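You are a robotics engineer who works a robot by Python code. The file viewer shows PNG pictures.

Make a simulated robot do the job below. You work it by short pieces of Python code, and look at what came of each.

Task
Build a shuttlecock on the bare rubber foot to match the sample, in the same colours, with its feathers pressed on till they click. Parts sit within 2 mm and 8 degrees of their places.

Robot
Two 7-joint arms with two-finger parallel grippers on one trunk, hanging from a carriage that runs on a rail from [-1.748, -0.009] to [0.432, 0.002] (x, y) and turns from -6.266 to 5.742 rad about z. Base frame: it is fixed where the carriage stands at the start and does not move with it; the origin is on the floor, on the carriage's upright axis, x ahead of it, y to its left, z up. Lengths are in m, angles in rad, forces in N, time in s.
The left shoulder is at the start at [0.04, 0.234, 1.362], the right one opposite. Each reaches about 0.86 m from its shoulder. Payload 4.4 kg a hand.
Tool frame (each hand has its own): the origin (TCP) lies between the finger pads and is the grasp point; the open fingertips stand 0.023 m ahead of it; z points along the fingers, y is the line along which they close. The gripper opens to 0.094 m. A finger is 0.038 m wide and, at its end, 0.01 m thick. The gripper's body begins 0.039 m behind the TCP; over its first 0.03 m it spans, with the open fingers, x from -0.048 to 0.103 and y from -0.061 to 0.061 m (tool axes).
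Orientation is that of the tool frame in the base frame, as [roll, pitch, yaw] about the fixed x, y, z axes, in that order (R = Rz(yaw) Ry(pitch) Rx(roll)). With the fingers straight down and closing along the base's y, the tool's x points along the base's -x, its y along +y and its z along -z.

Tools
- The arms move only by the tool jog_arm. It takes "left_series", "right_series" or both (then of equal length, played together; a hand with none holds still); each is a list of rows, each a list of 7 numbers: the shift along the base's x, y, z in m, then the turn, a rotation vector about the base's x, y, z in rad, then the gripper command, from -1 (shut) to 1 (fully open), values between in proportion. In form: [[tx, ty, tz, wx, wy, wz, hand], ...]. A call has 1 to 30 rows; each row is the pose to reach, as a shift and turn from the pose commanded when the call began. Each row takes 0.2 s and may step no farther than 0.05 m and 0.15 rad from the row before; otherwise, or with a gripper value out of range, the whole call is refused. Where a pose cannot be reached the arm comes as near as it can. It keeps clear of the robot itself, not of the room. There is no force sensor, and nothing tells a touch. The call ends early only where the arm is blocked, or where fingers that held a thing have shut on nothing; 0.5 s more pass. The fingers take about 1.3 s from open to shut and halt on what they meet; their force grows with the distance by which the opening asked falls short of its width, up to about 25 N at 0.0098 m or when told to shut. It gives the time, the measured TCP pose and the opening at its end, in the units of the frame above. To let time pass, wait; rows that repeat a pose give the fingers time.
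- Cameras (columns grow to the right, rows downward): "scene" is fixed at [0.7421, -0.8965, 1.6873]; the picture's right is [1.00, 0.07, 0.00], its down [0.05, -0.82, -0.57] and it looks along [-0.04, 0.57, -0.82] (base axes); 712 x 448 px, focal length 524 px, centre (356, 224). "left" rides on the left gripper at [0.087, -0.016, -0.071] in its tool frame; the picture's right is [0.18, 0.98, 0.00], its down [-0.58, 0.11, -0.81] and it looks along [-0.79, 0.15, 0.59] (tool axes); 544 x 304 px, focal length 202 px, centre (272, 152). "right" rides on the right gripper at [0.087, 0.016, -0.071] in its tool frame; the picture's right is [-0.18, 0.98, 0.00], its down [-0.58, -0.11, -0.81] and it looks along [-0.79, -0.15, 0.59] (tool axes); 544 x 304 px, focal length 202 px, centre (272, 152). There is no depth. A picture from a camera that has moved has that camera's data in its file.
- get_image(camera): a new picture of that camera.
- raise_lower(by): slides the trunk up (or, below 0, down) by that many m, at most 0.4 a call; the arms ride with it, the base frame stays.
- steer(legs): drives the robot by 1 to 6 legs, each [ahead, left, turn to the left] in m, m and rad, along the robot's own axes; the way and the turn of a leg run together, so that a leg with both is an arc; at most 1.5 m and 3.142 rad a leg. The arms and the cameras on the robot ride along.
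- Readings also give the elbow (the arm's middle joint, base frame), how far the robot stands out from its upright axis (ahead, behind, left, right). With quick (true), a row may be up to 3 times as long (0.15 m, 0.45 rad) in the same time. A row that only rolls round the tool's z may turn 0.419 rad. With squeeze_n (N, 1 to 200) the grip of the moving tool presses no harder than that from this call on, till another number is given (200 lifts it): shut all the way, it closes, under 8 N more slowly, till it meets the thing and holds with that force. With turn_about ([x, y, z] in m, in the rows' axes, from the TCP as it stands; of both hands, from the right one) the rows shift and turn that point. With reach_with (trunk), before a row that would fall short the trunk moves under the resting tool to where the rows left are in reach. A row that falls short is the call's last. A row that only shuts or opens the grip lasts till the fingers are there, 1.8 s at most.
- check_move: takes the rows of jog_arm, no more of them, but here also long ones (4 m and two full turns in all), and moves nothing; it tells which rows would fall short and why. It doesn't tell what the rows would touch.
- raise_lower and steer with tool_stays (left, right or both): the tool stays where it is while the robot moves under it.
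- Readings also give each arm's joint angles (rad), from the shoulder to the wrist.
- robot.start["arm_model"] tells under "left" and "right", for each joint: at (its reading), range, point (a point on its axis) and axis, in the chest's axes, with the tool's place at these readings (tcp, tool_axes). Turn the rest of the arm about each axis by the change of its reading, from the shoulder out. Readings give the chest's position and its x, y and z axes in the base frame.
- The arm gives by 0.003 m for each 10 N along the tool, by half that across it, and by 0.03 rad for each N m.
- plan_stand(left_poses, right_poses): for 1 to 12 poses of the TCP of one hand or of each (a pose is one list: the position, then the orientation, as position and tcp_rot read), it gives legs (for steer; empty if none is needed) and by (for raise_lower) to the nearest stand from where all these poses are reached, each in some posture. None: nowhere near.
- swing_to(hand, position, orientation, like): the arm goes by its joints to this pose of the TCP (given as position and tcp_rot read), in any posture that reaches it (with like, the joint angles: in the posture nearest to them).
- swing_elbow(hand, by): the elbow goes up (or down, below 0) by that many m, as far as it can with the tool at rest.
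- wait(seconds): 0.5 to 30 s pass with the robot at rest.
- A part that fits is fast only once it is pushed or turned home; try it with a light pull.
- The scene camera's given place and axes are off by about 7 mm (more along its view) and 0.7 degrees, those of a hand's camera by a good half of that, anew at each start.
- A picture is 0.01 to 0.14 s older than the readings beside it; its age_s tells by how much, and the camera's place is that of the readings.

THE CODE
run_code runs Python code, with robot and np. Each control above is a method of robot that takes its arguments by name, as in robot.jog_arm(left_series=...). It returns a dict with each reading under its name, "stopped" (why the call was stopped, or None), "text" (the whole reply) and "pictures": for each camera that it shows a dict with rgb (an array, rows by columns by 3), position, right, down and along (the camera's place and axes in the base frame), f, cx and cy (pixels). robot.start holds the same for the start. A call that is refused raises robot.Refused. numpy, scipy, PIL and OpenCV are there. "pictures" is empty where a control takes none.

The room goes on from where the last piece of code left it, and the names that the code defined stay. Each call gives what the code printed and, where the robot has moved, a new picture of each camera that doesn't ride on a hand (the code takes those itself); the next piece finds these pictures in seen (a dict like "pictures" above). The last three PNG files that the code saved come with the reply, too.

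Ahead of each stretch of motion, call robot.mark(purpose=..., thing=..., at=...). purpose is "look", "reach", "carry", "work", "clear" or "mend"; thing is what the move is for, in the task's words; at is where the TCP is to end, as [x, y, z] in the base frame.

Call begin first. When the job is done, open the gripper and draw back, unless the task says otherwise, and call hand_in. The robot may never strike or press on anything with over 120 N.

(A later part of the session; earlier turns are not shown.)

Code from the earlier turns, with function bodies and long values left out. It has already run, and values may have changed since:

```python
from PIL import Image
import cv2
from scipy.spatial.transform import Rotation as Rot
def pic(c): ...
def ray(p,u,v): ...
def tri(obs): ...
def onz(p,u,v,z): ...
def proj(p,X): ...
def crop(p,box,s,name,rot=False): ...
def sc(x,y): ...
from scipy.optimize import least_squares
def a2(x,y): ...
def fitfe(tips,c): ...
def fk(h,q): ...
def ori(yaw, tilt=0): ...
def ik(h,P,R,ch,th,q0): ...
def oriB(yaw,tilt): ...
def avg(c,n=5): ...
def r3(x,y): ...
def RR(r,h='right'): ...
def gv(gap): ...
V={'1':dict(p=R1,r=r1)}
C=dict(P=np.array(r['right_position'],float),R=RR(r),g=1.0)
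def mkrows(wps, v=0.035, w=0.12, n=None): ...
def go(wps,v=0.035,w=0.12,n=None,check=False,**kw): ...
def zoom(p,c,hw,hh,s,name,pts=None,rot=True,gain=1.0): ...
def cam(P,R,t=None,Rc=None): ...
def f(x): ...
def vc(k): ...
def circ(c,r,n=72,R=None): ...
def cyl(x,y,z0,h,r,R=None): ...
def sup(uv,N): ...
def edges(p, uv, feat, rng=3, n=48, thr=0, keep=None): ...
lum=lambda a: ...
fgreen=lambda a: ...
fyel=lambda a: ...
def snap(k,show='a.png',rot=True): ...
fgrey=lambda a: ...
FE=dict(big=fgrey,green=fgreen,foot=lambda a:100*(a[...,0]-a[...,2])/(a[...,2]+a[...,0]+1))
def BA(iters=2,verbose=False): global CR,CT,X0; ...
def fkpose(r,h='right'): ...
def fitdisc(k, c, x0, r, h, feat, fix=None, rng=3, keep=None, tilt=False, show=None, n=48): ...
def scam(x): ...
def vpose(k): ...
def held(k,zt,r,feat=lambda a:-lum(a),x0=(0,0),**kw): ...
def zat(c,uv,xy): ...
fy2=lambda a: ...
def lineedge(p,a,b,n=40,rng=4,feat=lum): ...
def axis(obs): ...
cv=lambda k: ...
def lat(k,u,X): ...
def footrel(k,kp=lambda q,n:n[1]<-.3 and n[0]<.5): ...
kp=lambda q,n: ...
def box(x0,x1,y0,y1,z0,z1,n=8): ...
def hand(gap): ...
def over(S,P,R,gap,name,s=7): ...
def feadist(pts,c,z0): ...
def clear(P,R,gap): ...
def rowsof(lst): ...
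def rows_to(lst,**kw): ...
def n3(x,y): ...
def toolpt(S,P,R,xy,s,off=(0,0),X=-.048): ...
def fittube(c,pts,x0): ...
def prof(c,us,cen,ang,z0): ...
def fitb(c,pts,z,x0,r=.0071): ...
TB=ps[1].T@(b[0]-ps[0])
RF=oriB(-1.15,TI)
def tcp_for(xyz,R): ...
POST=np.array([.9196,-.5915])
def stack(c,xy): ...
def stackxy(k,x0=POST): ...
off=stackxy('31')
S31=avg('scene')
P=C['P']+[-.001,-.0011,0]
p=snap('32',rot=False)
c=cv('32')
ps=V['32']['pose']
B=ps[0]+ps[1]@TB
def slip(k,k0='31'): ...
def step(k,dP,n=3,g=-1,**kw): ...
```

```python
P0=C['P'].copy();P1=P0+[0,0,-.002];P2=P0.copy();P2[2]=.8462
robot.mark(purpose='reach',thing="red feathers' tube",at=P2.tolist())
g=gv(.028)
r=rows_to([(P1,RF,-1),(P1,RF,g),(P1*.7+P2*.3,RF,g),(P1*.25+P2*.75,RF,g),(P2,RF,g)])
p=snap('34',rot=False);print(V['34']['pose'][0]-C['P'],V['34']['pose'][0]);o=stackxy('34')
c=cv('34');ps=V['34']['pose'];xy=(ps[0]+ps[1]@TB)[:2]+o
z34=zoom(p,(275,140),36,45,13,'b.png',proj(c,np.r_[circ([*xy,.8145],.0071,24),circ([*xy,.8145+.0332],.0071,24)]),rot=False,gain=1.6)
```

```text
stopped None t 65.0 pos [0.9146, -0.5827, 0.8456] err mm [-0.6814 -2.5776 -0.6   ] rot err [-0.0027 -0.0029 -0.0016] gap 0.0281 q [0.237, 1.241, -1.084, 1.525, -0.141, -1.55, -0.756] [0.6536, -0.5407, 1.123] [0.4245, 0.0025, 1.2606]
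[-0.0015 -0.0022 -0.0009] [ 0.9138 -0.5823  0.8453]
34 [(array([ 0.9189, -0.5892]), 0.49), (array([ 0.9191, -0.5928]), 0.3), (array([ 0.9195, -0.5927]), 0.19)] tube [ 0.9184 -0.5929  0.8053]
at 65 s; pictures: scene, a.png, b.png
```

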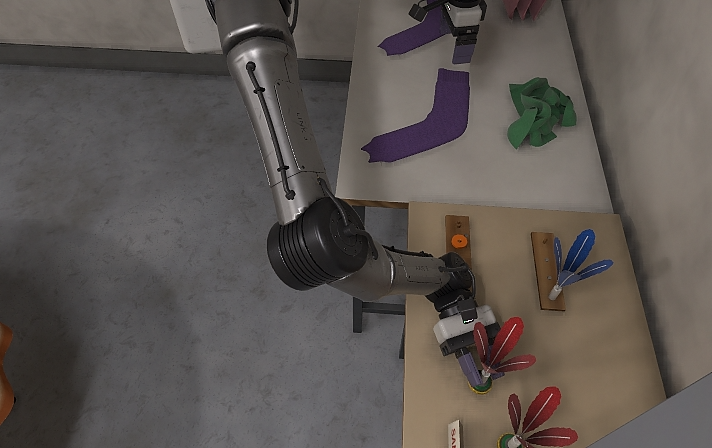

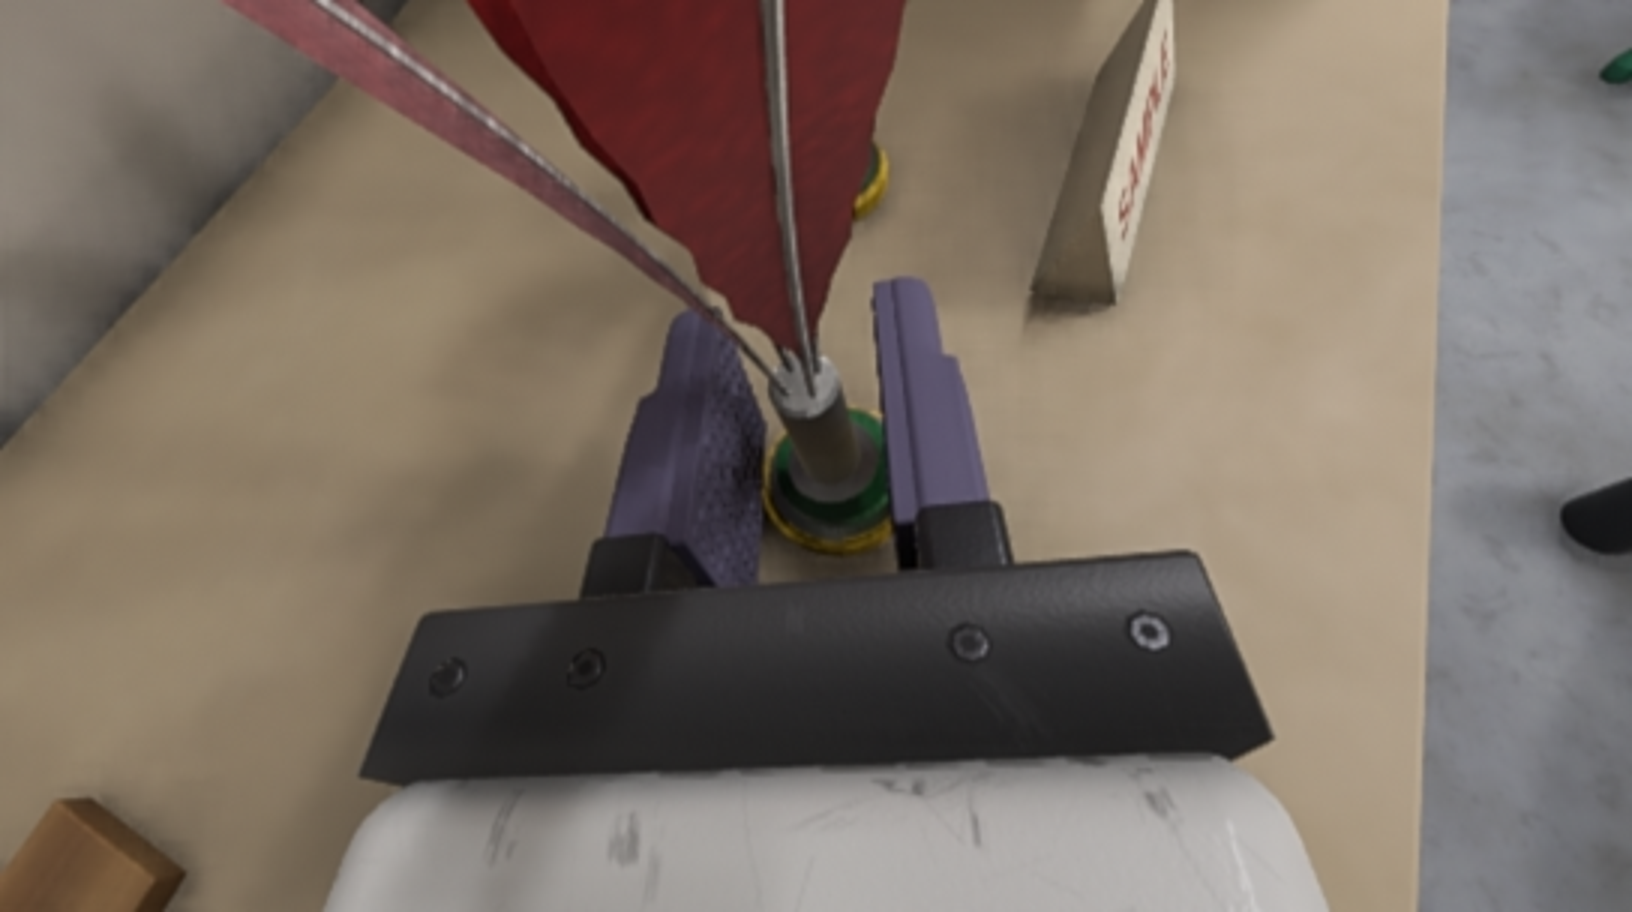

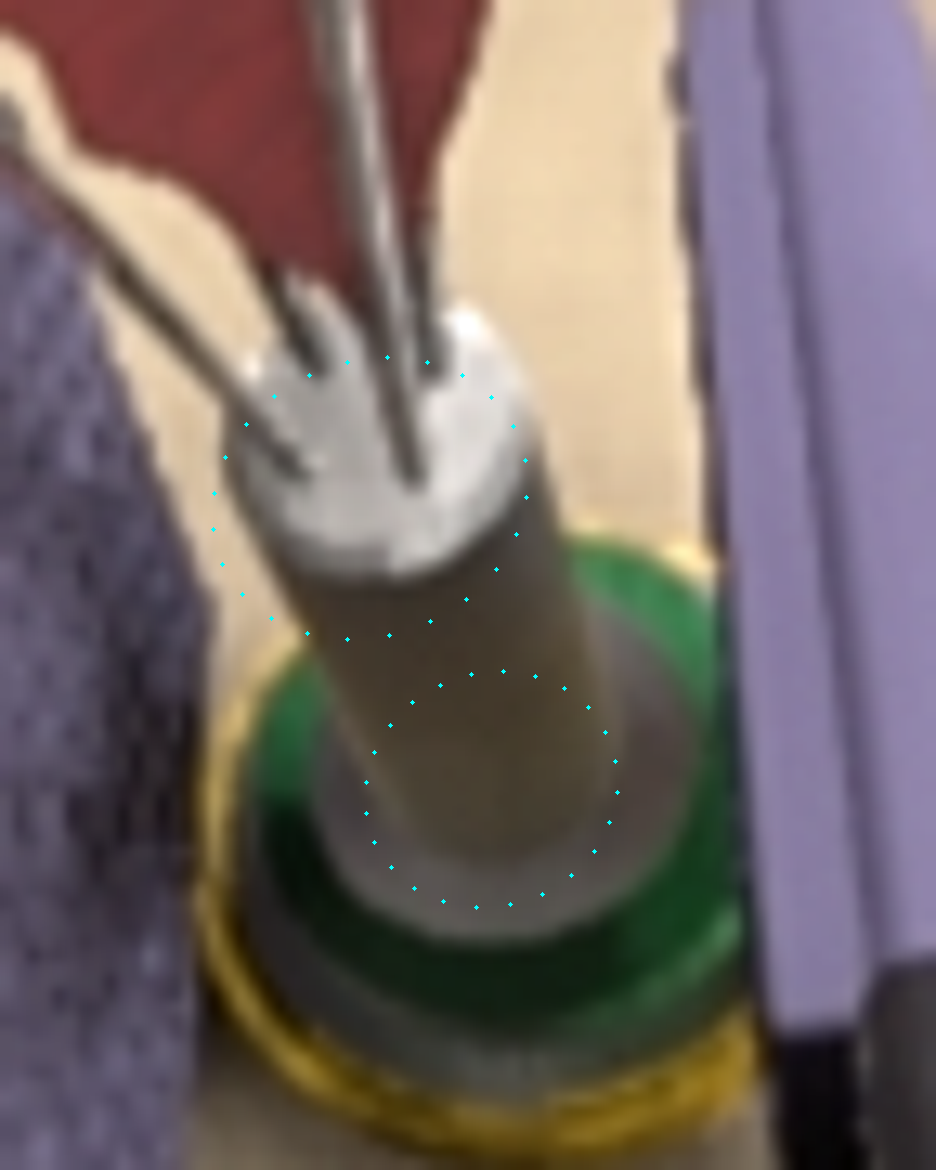

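```python
c=cv('34')
sw=fitdisc('34',c,[.9191,-.5928,.8145],.011,0,lambda a:a[...,0]-a[...,1],'z',rng=2.5,keep=lambda q,n:n[1]>-.3,n=80);print(sw)
xy=sw[0][:2]
print('top',zat(c,z34(371,428),xy),'bottom',zat(c,z34(492,868),xy+.007*(c['position'][:2]-xy)/np.linalg.norm(c['position'][:2]-xy)))
for z in(.8145,.817,.819):print(fitb(c,[(z34(492,868),(0,1)),(z34(622,750),(1,-.1)),(z34(385,800),(-.9,.45))],z,xy))
S34=avg('scene')
r=rows_to([(C['P']+[.0003,0,0],RF,gv(.018)),(C['P']+[.0003,0,0],RF,-1.)],squeeze_n=200)
p=snap('35',rot=False);print(V['35']['pose'][0]-C['P'],V['35']['pose'][0])
z35=zoom(p,(275,140),36,45,13,'b.png',rot=False,gain=1.6)
```

```text
(array([ 0.9191, -0.5929,  0.8145,  0.011 ,  0.    ,  0.    ]), 0.23, 47)
top [ 0.919  -0.5929  0.8503] bottom [ 0.9164 -0.5858  0.8169]
(array([ 0.9194, -0.5933,  0.8145]), array([ 0.1057, -0.2414, -0.2749]))
(array([ 0.9188, -0.5926,  0.817 ]), array([ 0.1632, -0.372 , -0.4238]))
(array([ 0.9182, -0.592 ,  0.819 ]), array([ 0.2109, -0.4799, -0.547 ]))
stopped None t 66.2 pos [0.9139, -0.5817, 0.847] err mm [-1.6814 -1.5776  0.8   ] rot err [-0.0038 -0.0029 -0.0025] gap 0.0129 q [0.239, 1.239, -1.082, 1.522, -0.141, -1.548, -0.757] [0.6555, -0.5376, 1.1199] [0.4246, 0.0024, 1.2606]
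[-0.001  -0.0017 -0.0004] [ 0.9146 -0.5818  0.8458]
at 66 s; pictures: scene, a.png, b.png
```

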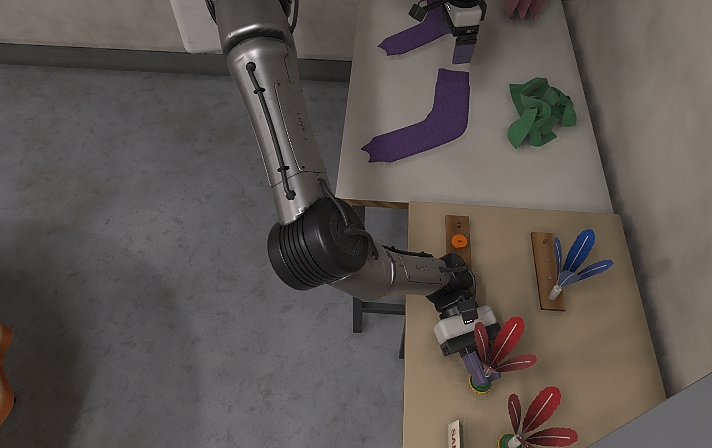

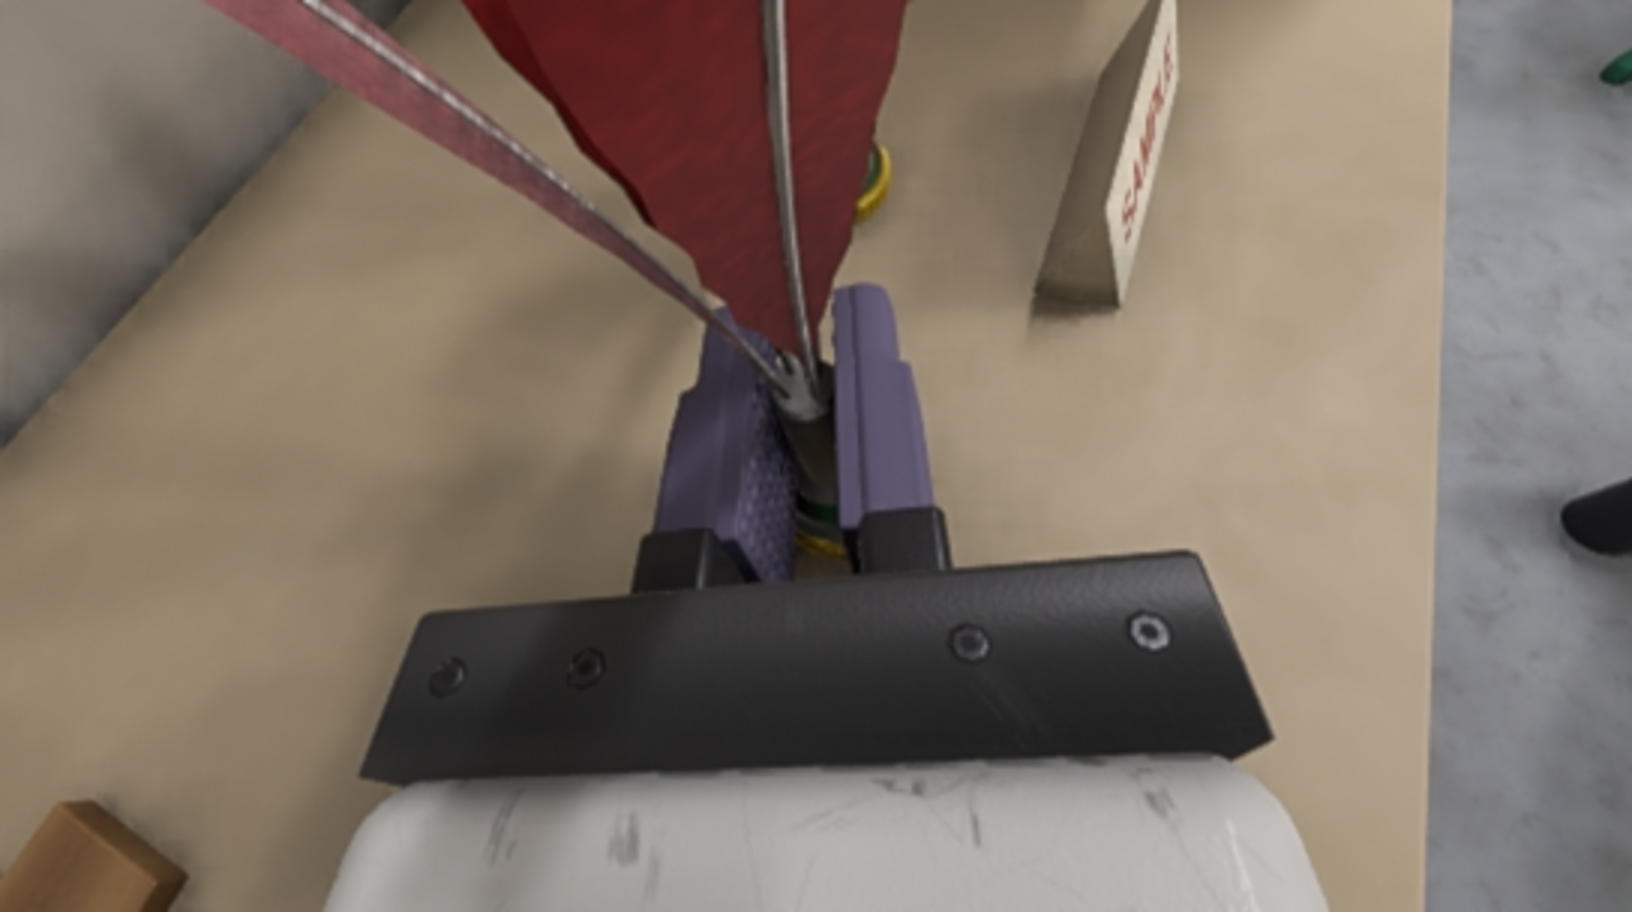

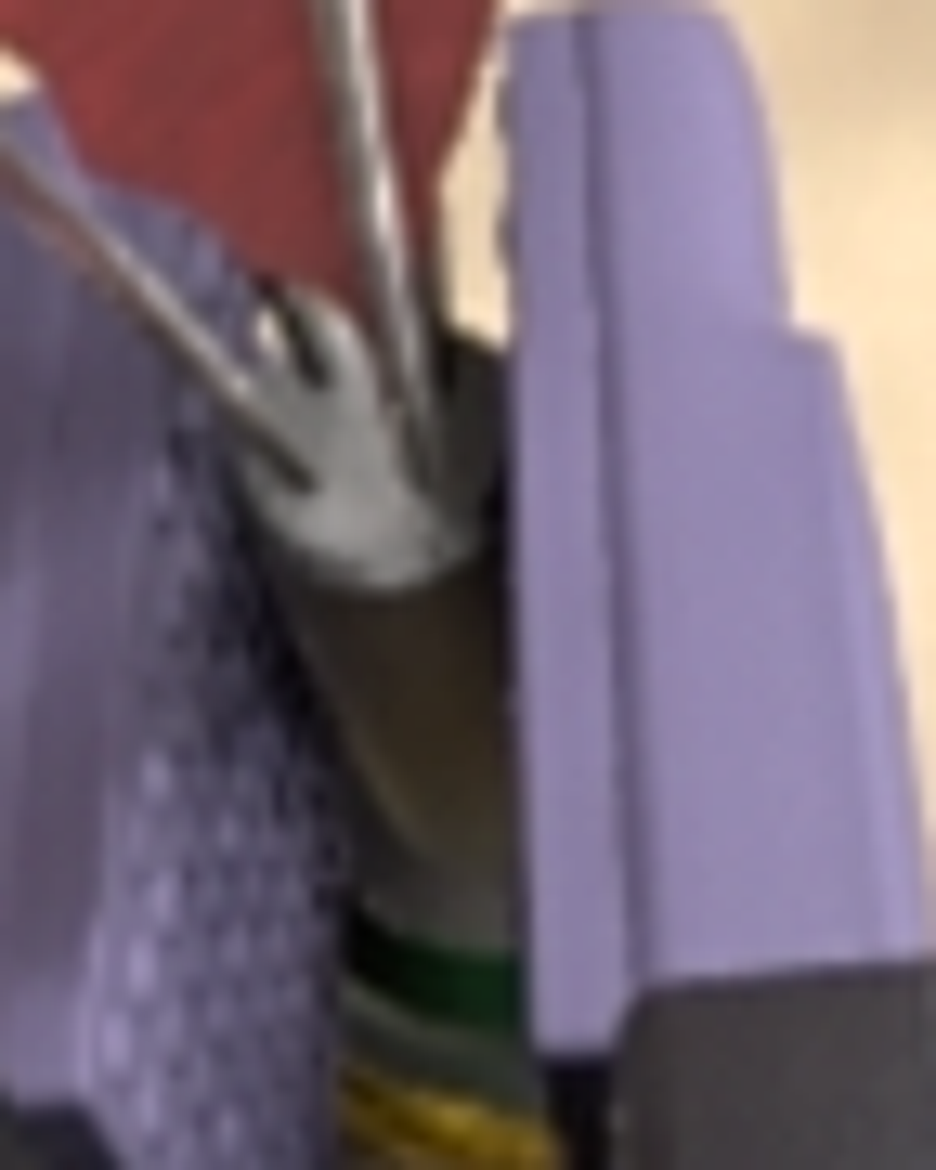

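```python
PG=C['P'].copy()
robot.mark(purpose='work',thing='red feathers, pressed on till they click',at=(PG+[0,0,-.003]).tolist())
r=go([(PG+[0,0,-.007],RF,-1)],n=5)
p=snap('36',rot=False);print(V['36']['pose'][0]-C['P'],V['36']['pose'][0],fkpose(r)[0],fkpose(V['35']['r'])[0])
z36=zoom(p,(275,140),36,45,13,'b.png',rot=False,gain=1.6)
```

```text
stopped None t 67.3 pos [0.9156, -0.5807, 0.8442] err mm [ 0.0186 -0.5776  5.    ] rot err [-0.0063 -0.0047 -0.0016] gap 0.0128 q [0.239, 1.232, -1.082, 1.515, -0.147, -1.552, -0.756] chest [0.4247, 0.0019, 1.2609]
[-0.0007 -0.0013  0.005 ] [ 0.9149 -0.5814  0.8442] [ 0.9152 -0.5821  0.8445] [ 0.915  -0.582   0.8454]
at 67 s; pictures: scene, a.png, b.png
```

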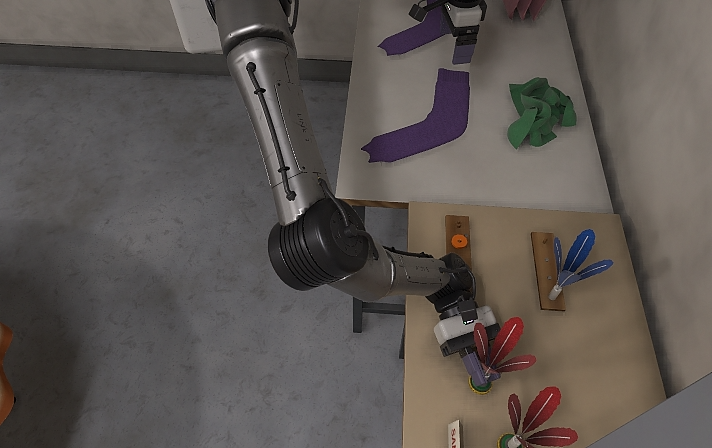

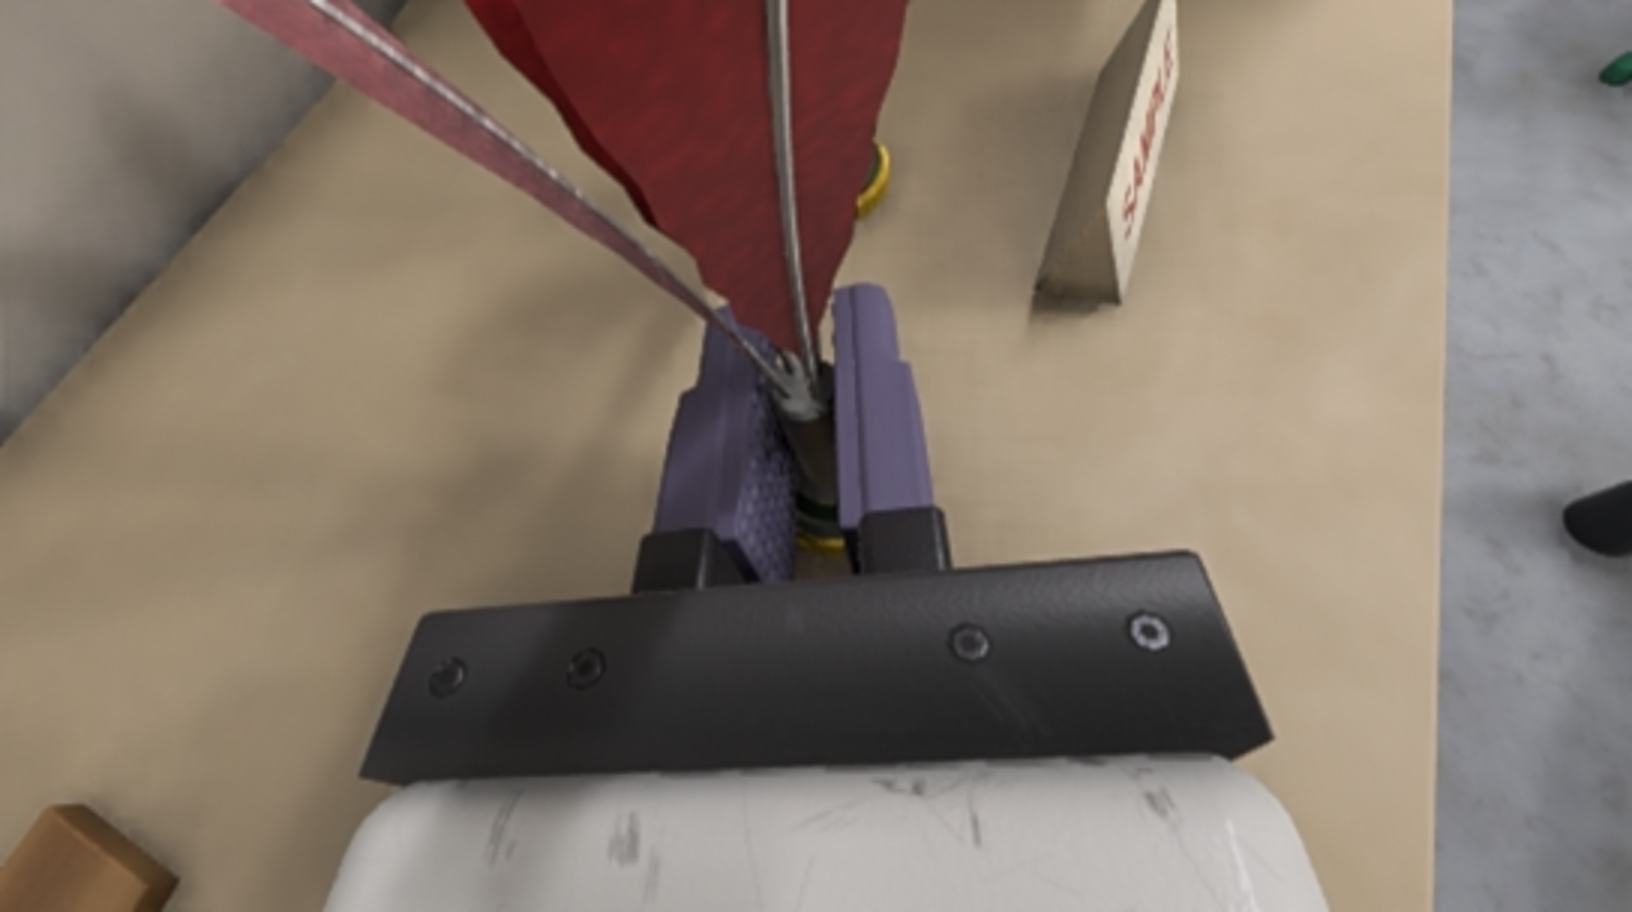

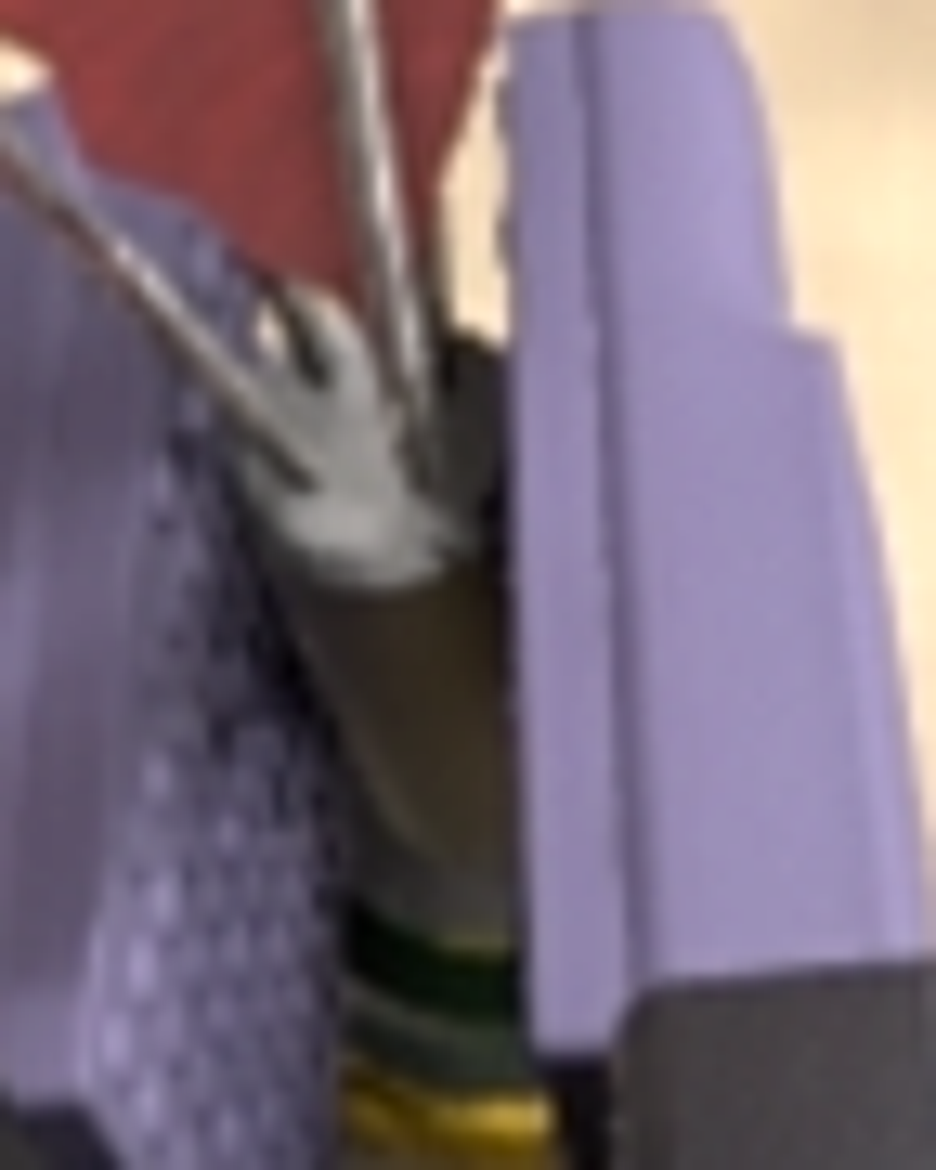

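```python
def relpose(k0,k1):
    a=lum(V[k0]['p']['fl']).astype(np.float32);b=lum(V[k1]['p']['fl']).astype(np.float32);b=b*a[20:180,400:470].mean()/b[20:180,400:470].mean()
    c=cv(k0);P,R=V[k0]['pose'];obs=[]
    L=[((1451,10),(1428,900),.8,30,fy2),((1075,185),(1045,270),.8,5,lum),((1108,215),(1116,285),.815,5,lum),((95,805),(180,868),.805,8,lum),((180,885),(165,905),.8,3,lum),((55,812),(5,890),.806,8,lum),((1160,8),(1108,190),.83,6,lum),
       ((1575,497),(1625,483),.03,5,lum),((1564,510),(1566,530),.01,3,lum),((1580,546),(1615,553),.02,4,lum),((1607,68),(1626,51),.02,3,lum),((1607,83),(1625,83),.01,3,lum)]
    for u0,u1,z,n,ft in L:
        u0=np.array(n3(*u0));u1=np.array(n3(*u1));d=(u1-u0)/np.linalg.norm(u1-u0);nn=np.array([d[1],-d[0]])
        s0=lineedge(V[k0]['p'],u0,u1,n,2.5,ft);X=[onz(c,*(u0+(u1-u0)*t+s*nn),z) for t,s in zip(np.linspace(0,1,n),s0)]
        c1=cv(k1);v0=proj(c1,X[0]);v1=proj(c1,X[-1]);d=(v1-v0)/np.linalg.norm(v1-v0);nn=np.array([d[1],-d[0]]);s1=lineedge(V[k1]['p'],v0,v1,n,2.5,ft)
        obs+=[(x,v0+(v1-v0)*t+s*nn,nn) for x,t,s in zip(X,np.linspace(0,1,n),s1)]
    P1,R1=V[k1]['pose']
    def f(x):
        cc=cam(P1+x[:3],Rot.from_rotvec(x[3:]).as_matrix()@R1)
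        return np.r_[[(proj(cc,X)-u)@nn/.2 for X,u,nn in obs],x[:3]/.001,x[3:]/.0015]
    s=least_squares(f,np.zeros(6),x_scale=.001,loss='soft_l1')
    return (P1+s.x[:3]-P)*1000,Rot.from_matrix(Rot.from_rotvec(s.x[3:]).as_matrix()@R1@R.T).as_rotvec(),np.sqrt(np.diag(np.linalg.inv(s.jac.T@s.jac)))[:3]*1000,np.median(np.abs(s.fun))
print(relpose('35','36'));print(relpose('35','34'));print(relpose('35','33'))
```

```text
(array([-0.1205, -0.2015, -1.5721]), array([-0.0029, -0.0025, -0.0018]), array([0.043 , 0.0725, 0.0476]), np.float64(0.4020071054937274))
(array([-1.1094,  0.3068, -0.2506]), array([ 0.0002, -0.0004, -0.0001]), array([0.0457, 0.073 , 0.0513]), np.float64(0.5729201445759184))
(array([-0.9833,  0.1502, 14.9707]), array([ 0.0004, -0.001 , -0.0001]), array([0.0555, 0.0859, 0.0569]), np.float64(0.4917831928337871))
at 67 s; pictures: none, as the robot has not moved
```

```python
r=go([(PG+[0,0,-.009],RF,-1)],n=2)
p=snap('37',None);print(V['37']['pose'][0]-C['P'],V['37']['pose'][0]);print(relpose('35','37'))
z37=zoom(p,(275,140),36,45,13,'b.png',rot=False,gain=1.6)
```

```text
stopped None t 68.0 pos [0.916, -0.5812, 0.8439] err mm [ 0.4186 -1.0776  6.7   ] rot err [-0.0114 -0.008  -0.0047] gap 0.0128 q [0.237, 1.229, -1.084, 1.511, -0.152, -1.553, -0.754] chest [0.4255, 0.0011, 1.2608]
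[-0.0002 -0.0015  0.006 ] [ 0.9154 -0.5816  0.8432]
(array([ 0.354 , -0.5397, -2.026 ]), array([-0.0087, -0.0059, -0.0027]), array([0.045 , 0.0725, 0.0474]), np.float64(0.5240387095234219))
at 68 s; pictures: scene, b.png
```

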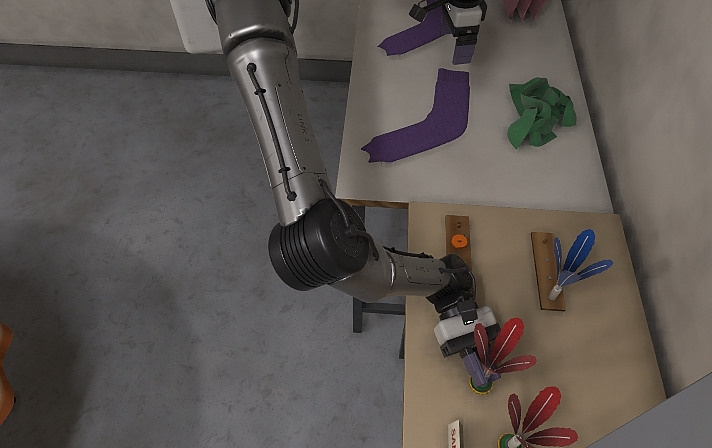

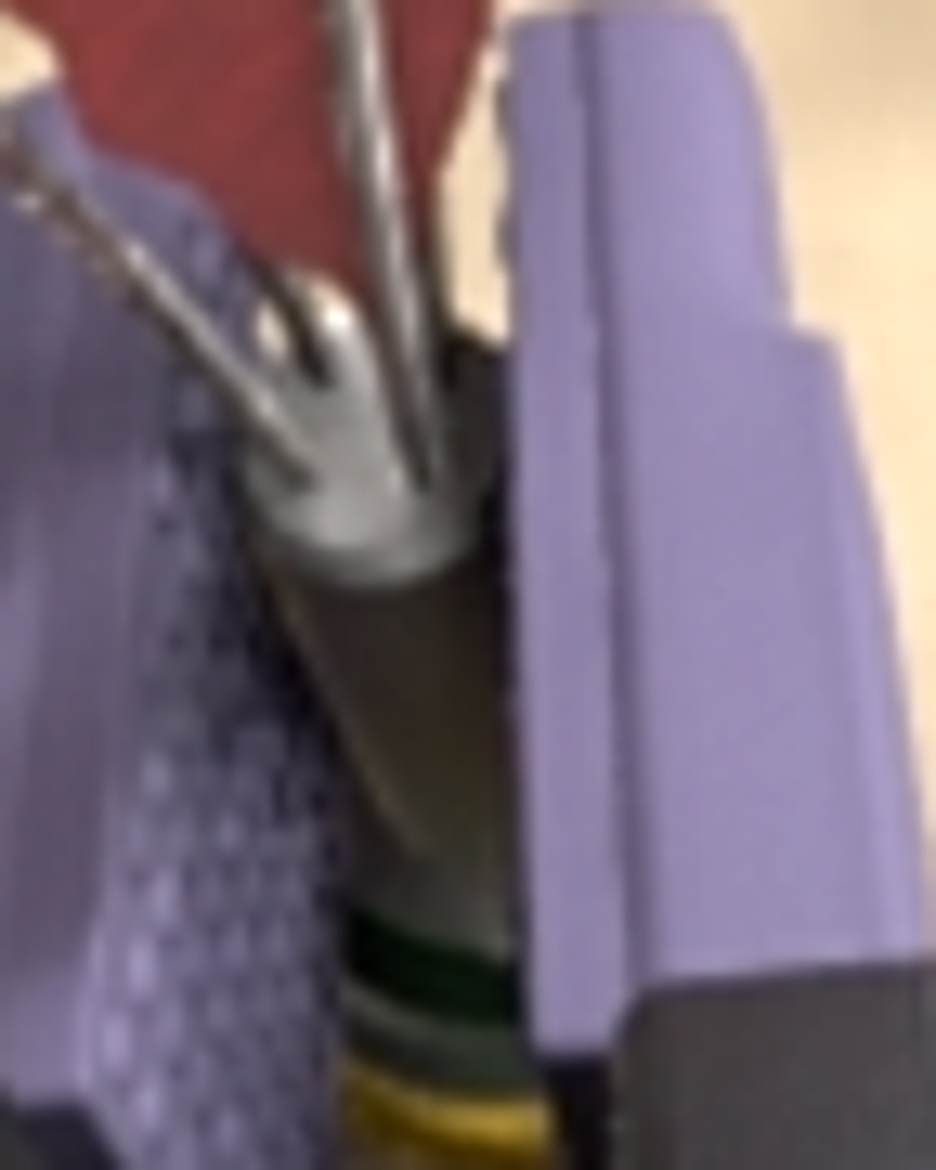

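```python
S37=avg('scene')
robot.mark(purpose='work',thing='red feathers, light pull to check the click',at=(PG+[0,0,.006]).tolist())
r=go([(PG+[0,0,.006],RF,-1)],n=4)
p=snap('38',rot=False);print(V['38']['pose'][0]-C['P'],V['38']['pose'][0]);print(relpose('35','38'))
z38=zoom(p,(275,140),36,45,13,'b.png',rot=False,gain=1.6)
S38=avg('scene')
im=np.hstack([s['rgb'][355:402,460:505] for s in(S34,S37,S38)]);Image.fromarray(im).resize((im.shape[1]*12,im.shape[0]*12),Image.BICUBIC).save('c.png')
```

```text
stopped None t 69.3 pos [0.9149, -0.5817, 0.8518] err mm [-0.6814 -1.5776 -0.4   ] rot err [-0.0029 -0.0023 -0.0025] gap 0.0128 q [0.236, 1.255, -1.077, 1.548, -0.134, -1.557, -0.761] chest [0.4248, 0.0023, 1.2606]
[-0.001  -0.001  -0.0007] [ 0.9145 -0.5811  0.8515]
(array([-1.0232,  0.756 ,  5.974 ]), array([ 0.0002, -0.0009, -0.0005]), array([0.0604, 0.0784, 0.0535]), np.float64(0.4542837797790508))
at 69 s; pictures: scene, a.png, b.png, c.png
```

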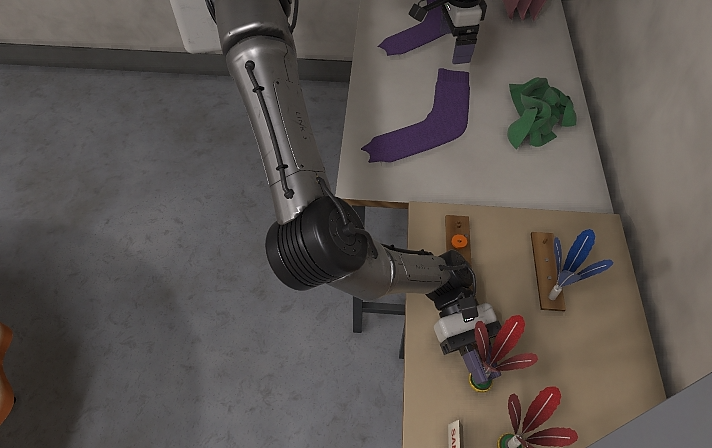

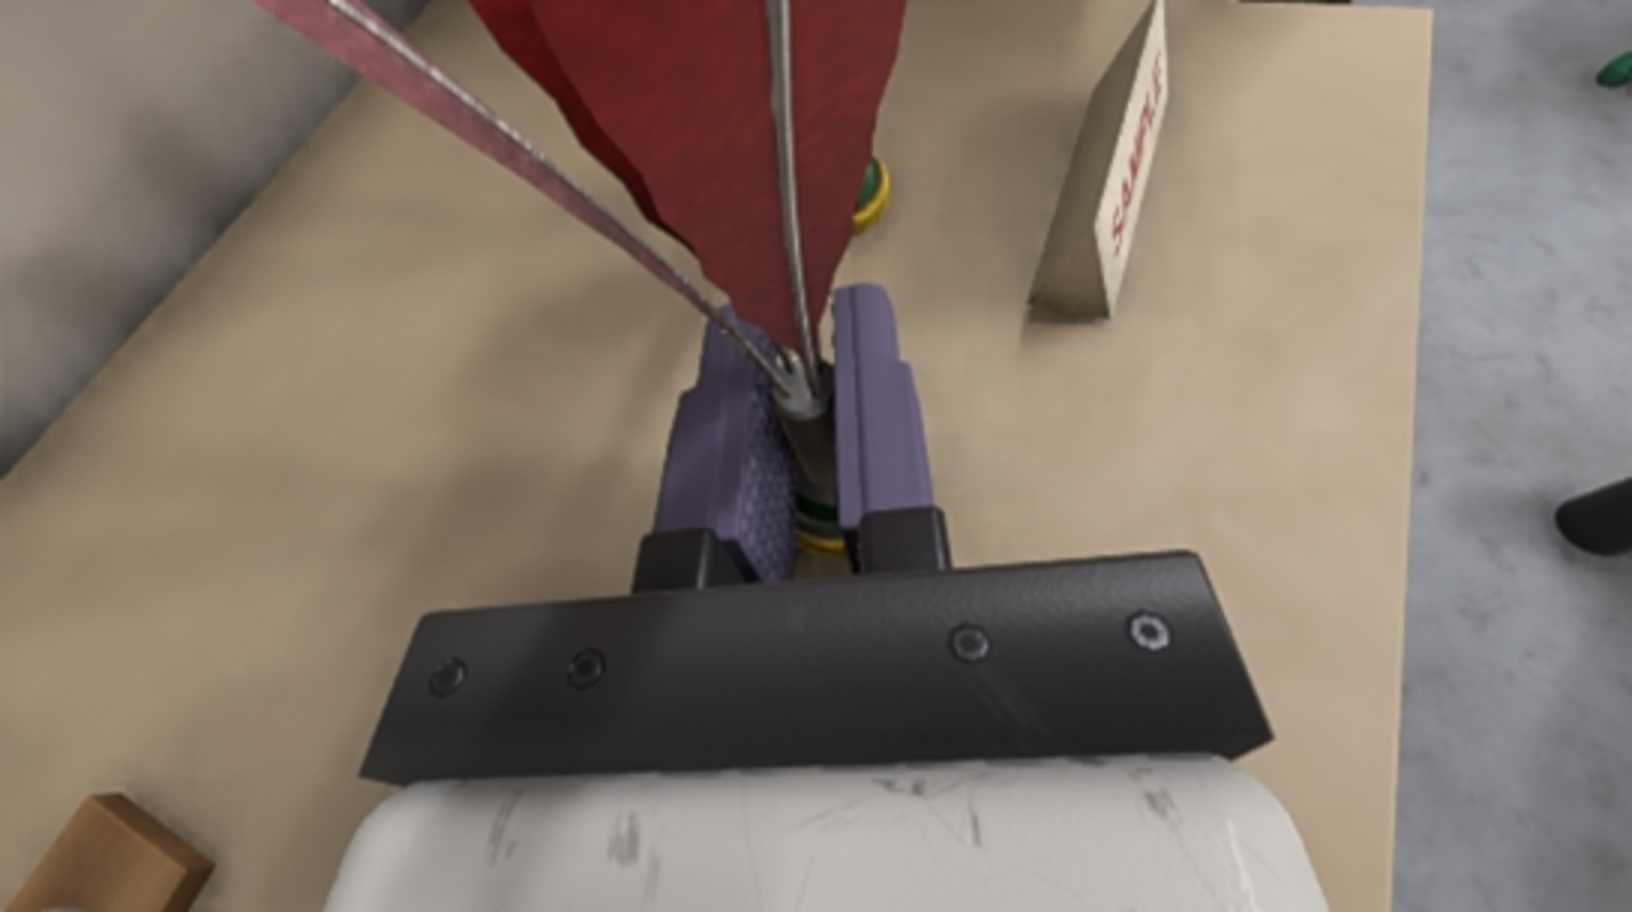

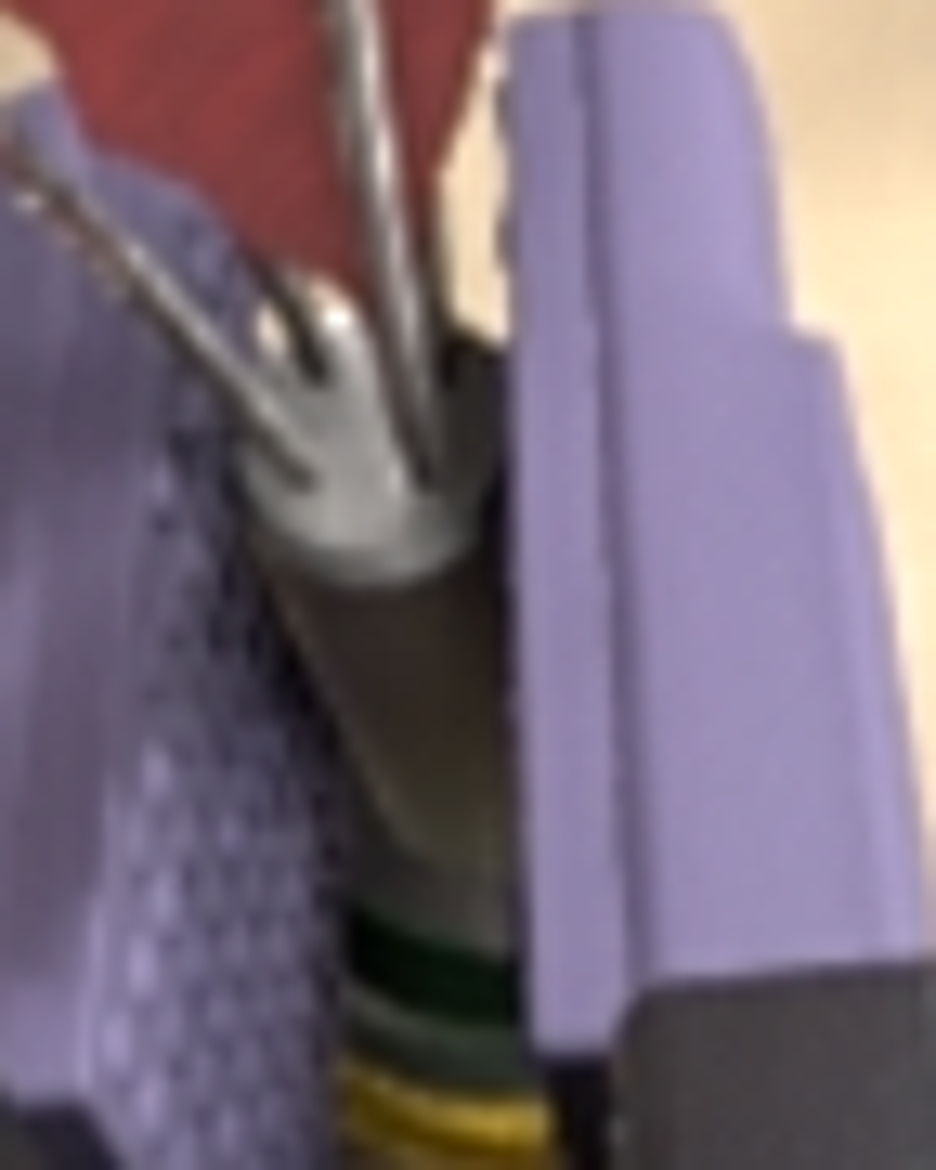

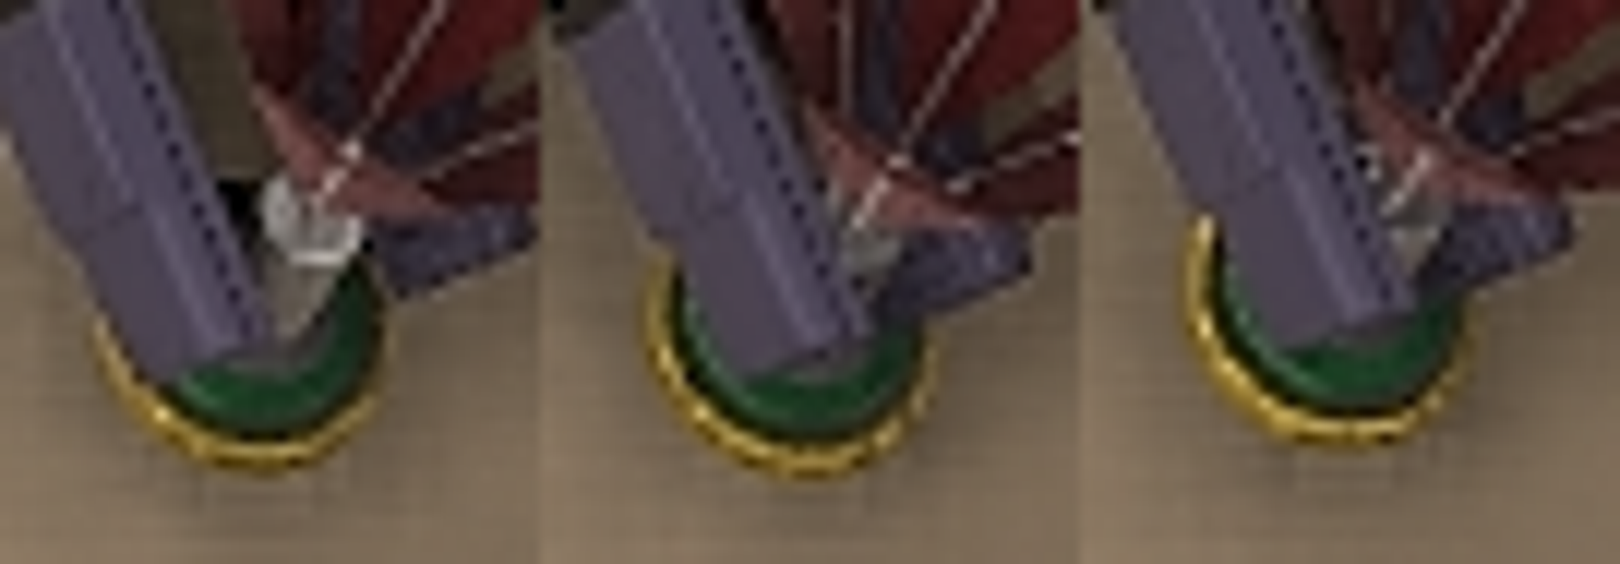

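```python
P0=PG+[0,0,-.0022];P1=C['P'].copy()
robot.mark(purpose='carry',thing='finished shuttlecock',at=P0.tolist())
r=go([(P0,RF,-1)],n=3)
h2=np.array([np.cos(-1.15),np.sin(-1.15),0]);Pe=P0-.075*h2+[0,0,.05]
robot.mark(purpose='clear',thing='finished shuttlecock',at=Pe.tolist())
r=rows_to([(P0,RF,gv(.045))])
p=snap('39',None);z39=zoom(p,(275,140),36,45,13,'b.png',rot=False,gain=1.6)
r=go([(P0-.025*h2+[0,0,.008],RF,gv(.06)),(Pe,RF,1.)],v=.02)
p=snap('40',rot=False)
S40=avg('scene');crop(S40,(400,190,660,448),5,'c.png')
```

```text
stopped None t 70.0 pos [0.9145, -0.5801, 0.8437] err mm [-1.0814  0.0224 -0.3   ] rot err [-0.0027 -0.0029 -0.0016] gap 0.0128 q [0.236, 1.236, -1.08, 1.52, -0.145, -1.55, -0.757] chest [0.4248, 0.0022, 1.2607]
stopped None t 71.2 pos [0.9147, -0.5808, 0.8432] err mm [-0.8814 -0.6776 -0.8   ] rot err [-0.0027 -0.0029 -0.0016] gap 0.0449 q [0.236, 1.234, -1.08, 1.517, -0.147, -1.548, -0.756] [0.6543, -0.536, 1.1164] [0.4249, 0.0022, 1.2606]
stopped None t 73.1 pos [0.8841, -0.5134, 0.8932] err mm [-0.8449 -1.7349 -0.8   ] rot err [-0.0006 -0.0027 -0.0026] gap 0.0939 q [0.22, 1.304, -1.061, 1.85, -0.119, -1.81, -0.792] chest [0.4249, 0.0021, 1.2606]
at 73 s; pictures: scene, b.png, a.png, c.png
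```

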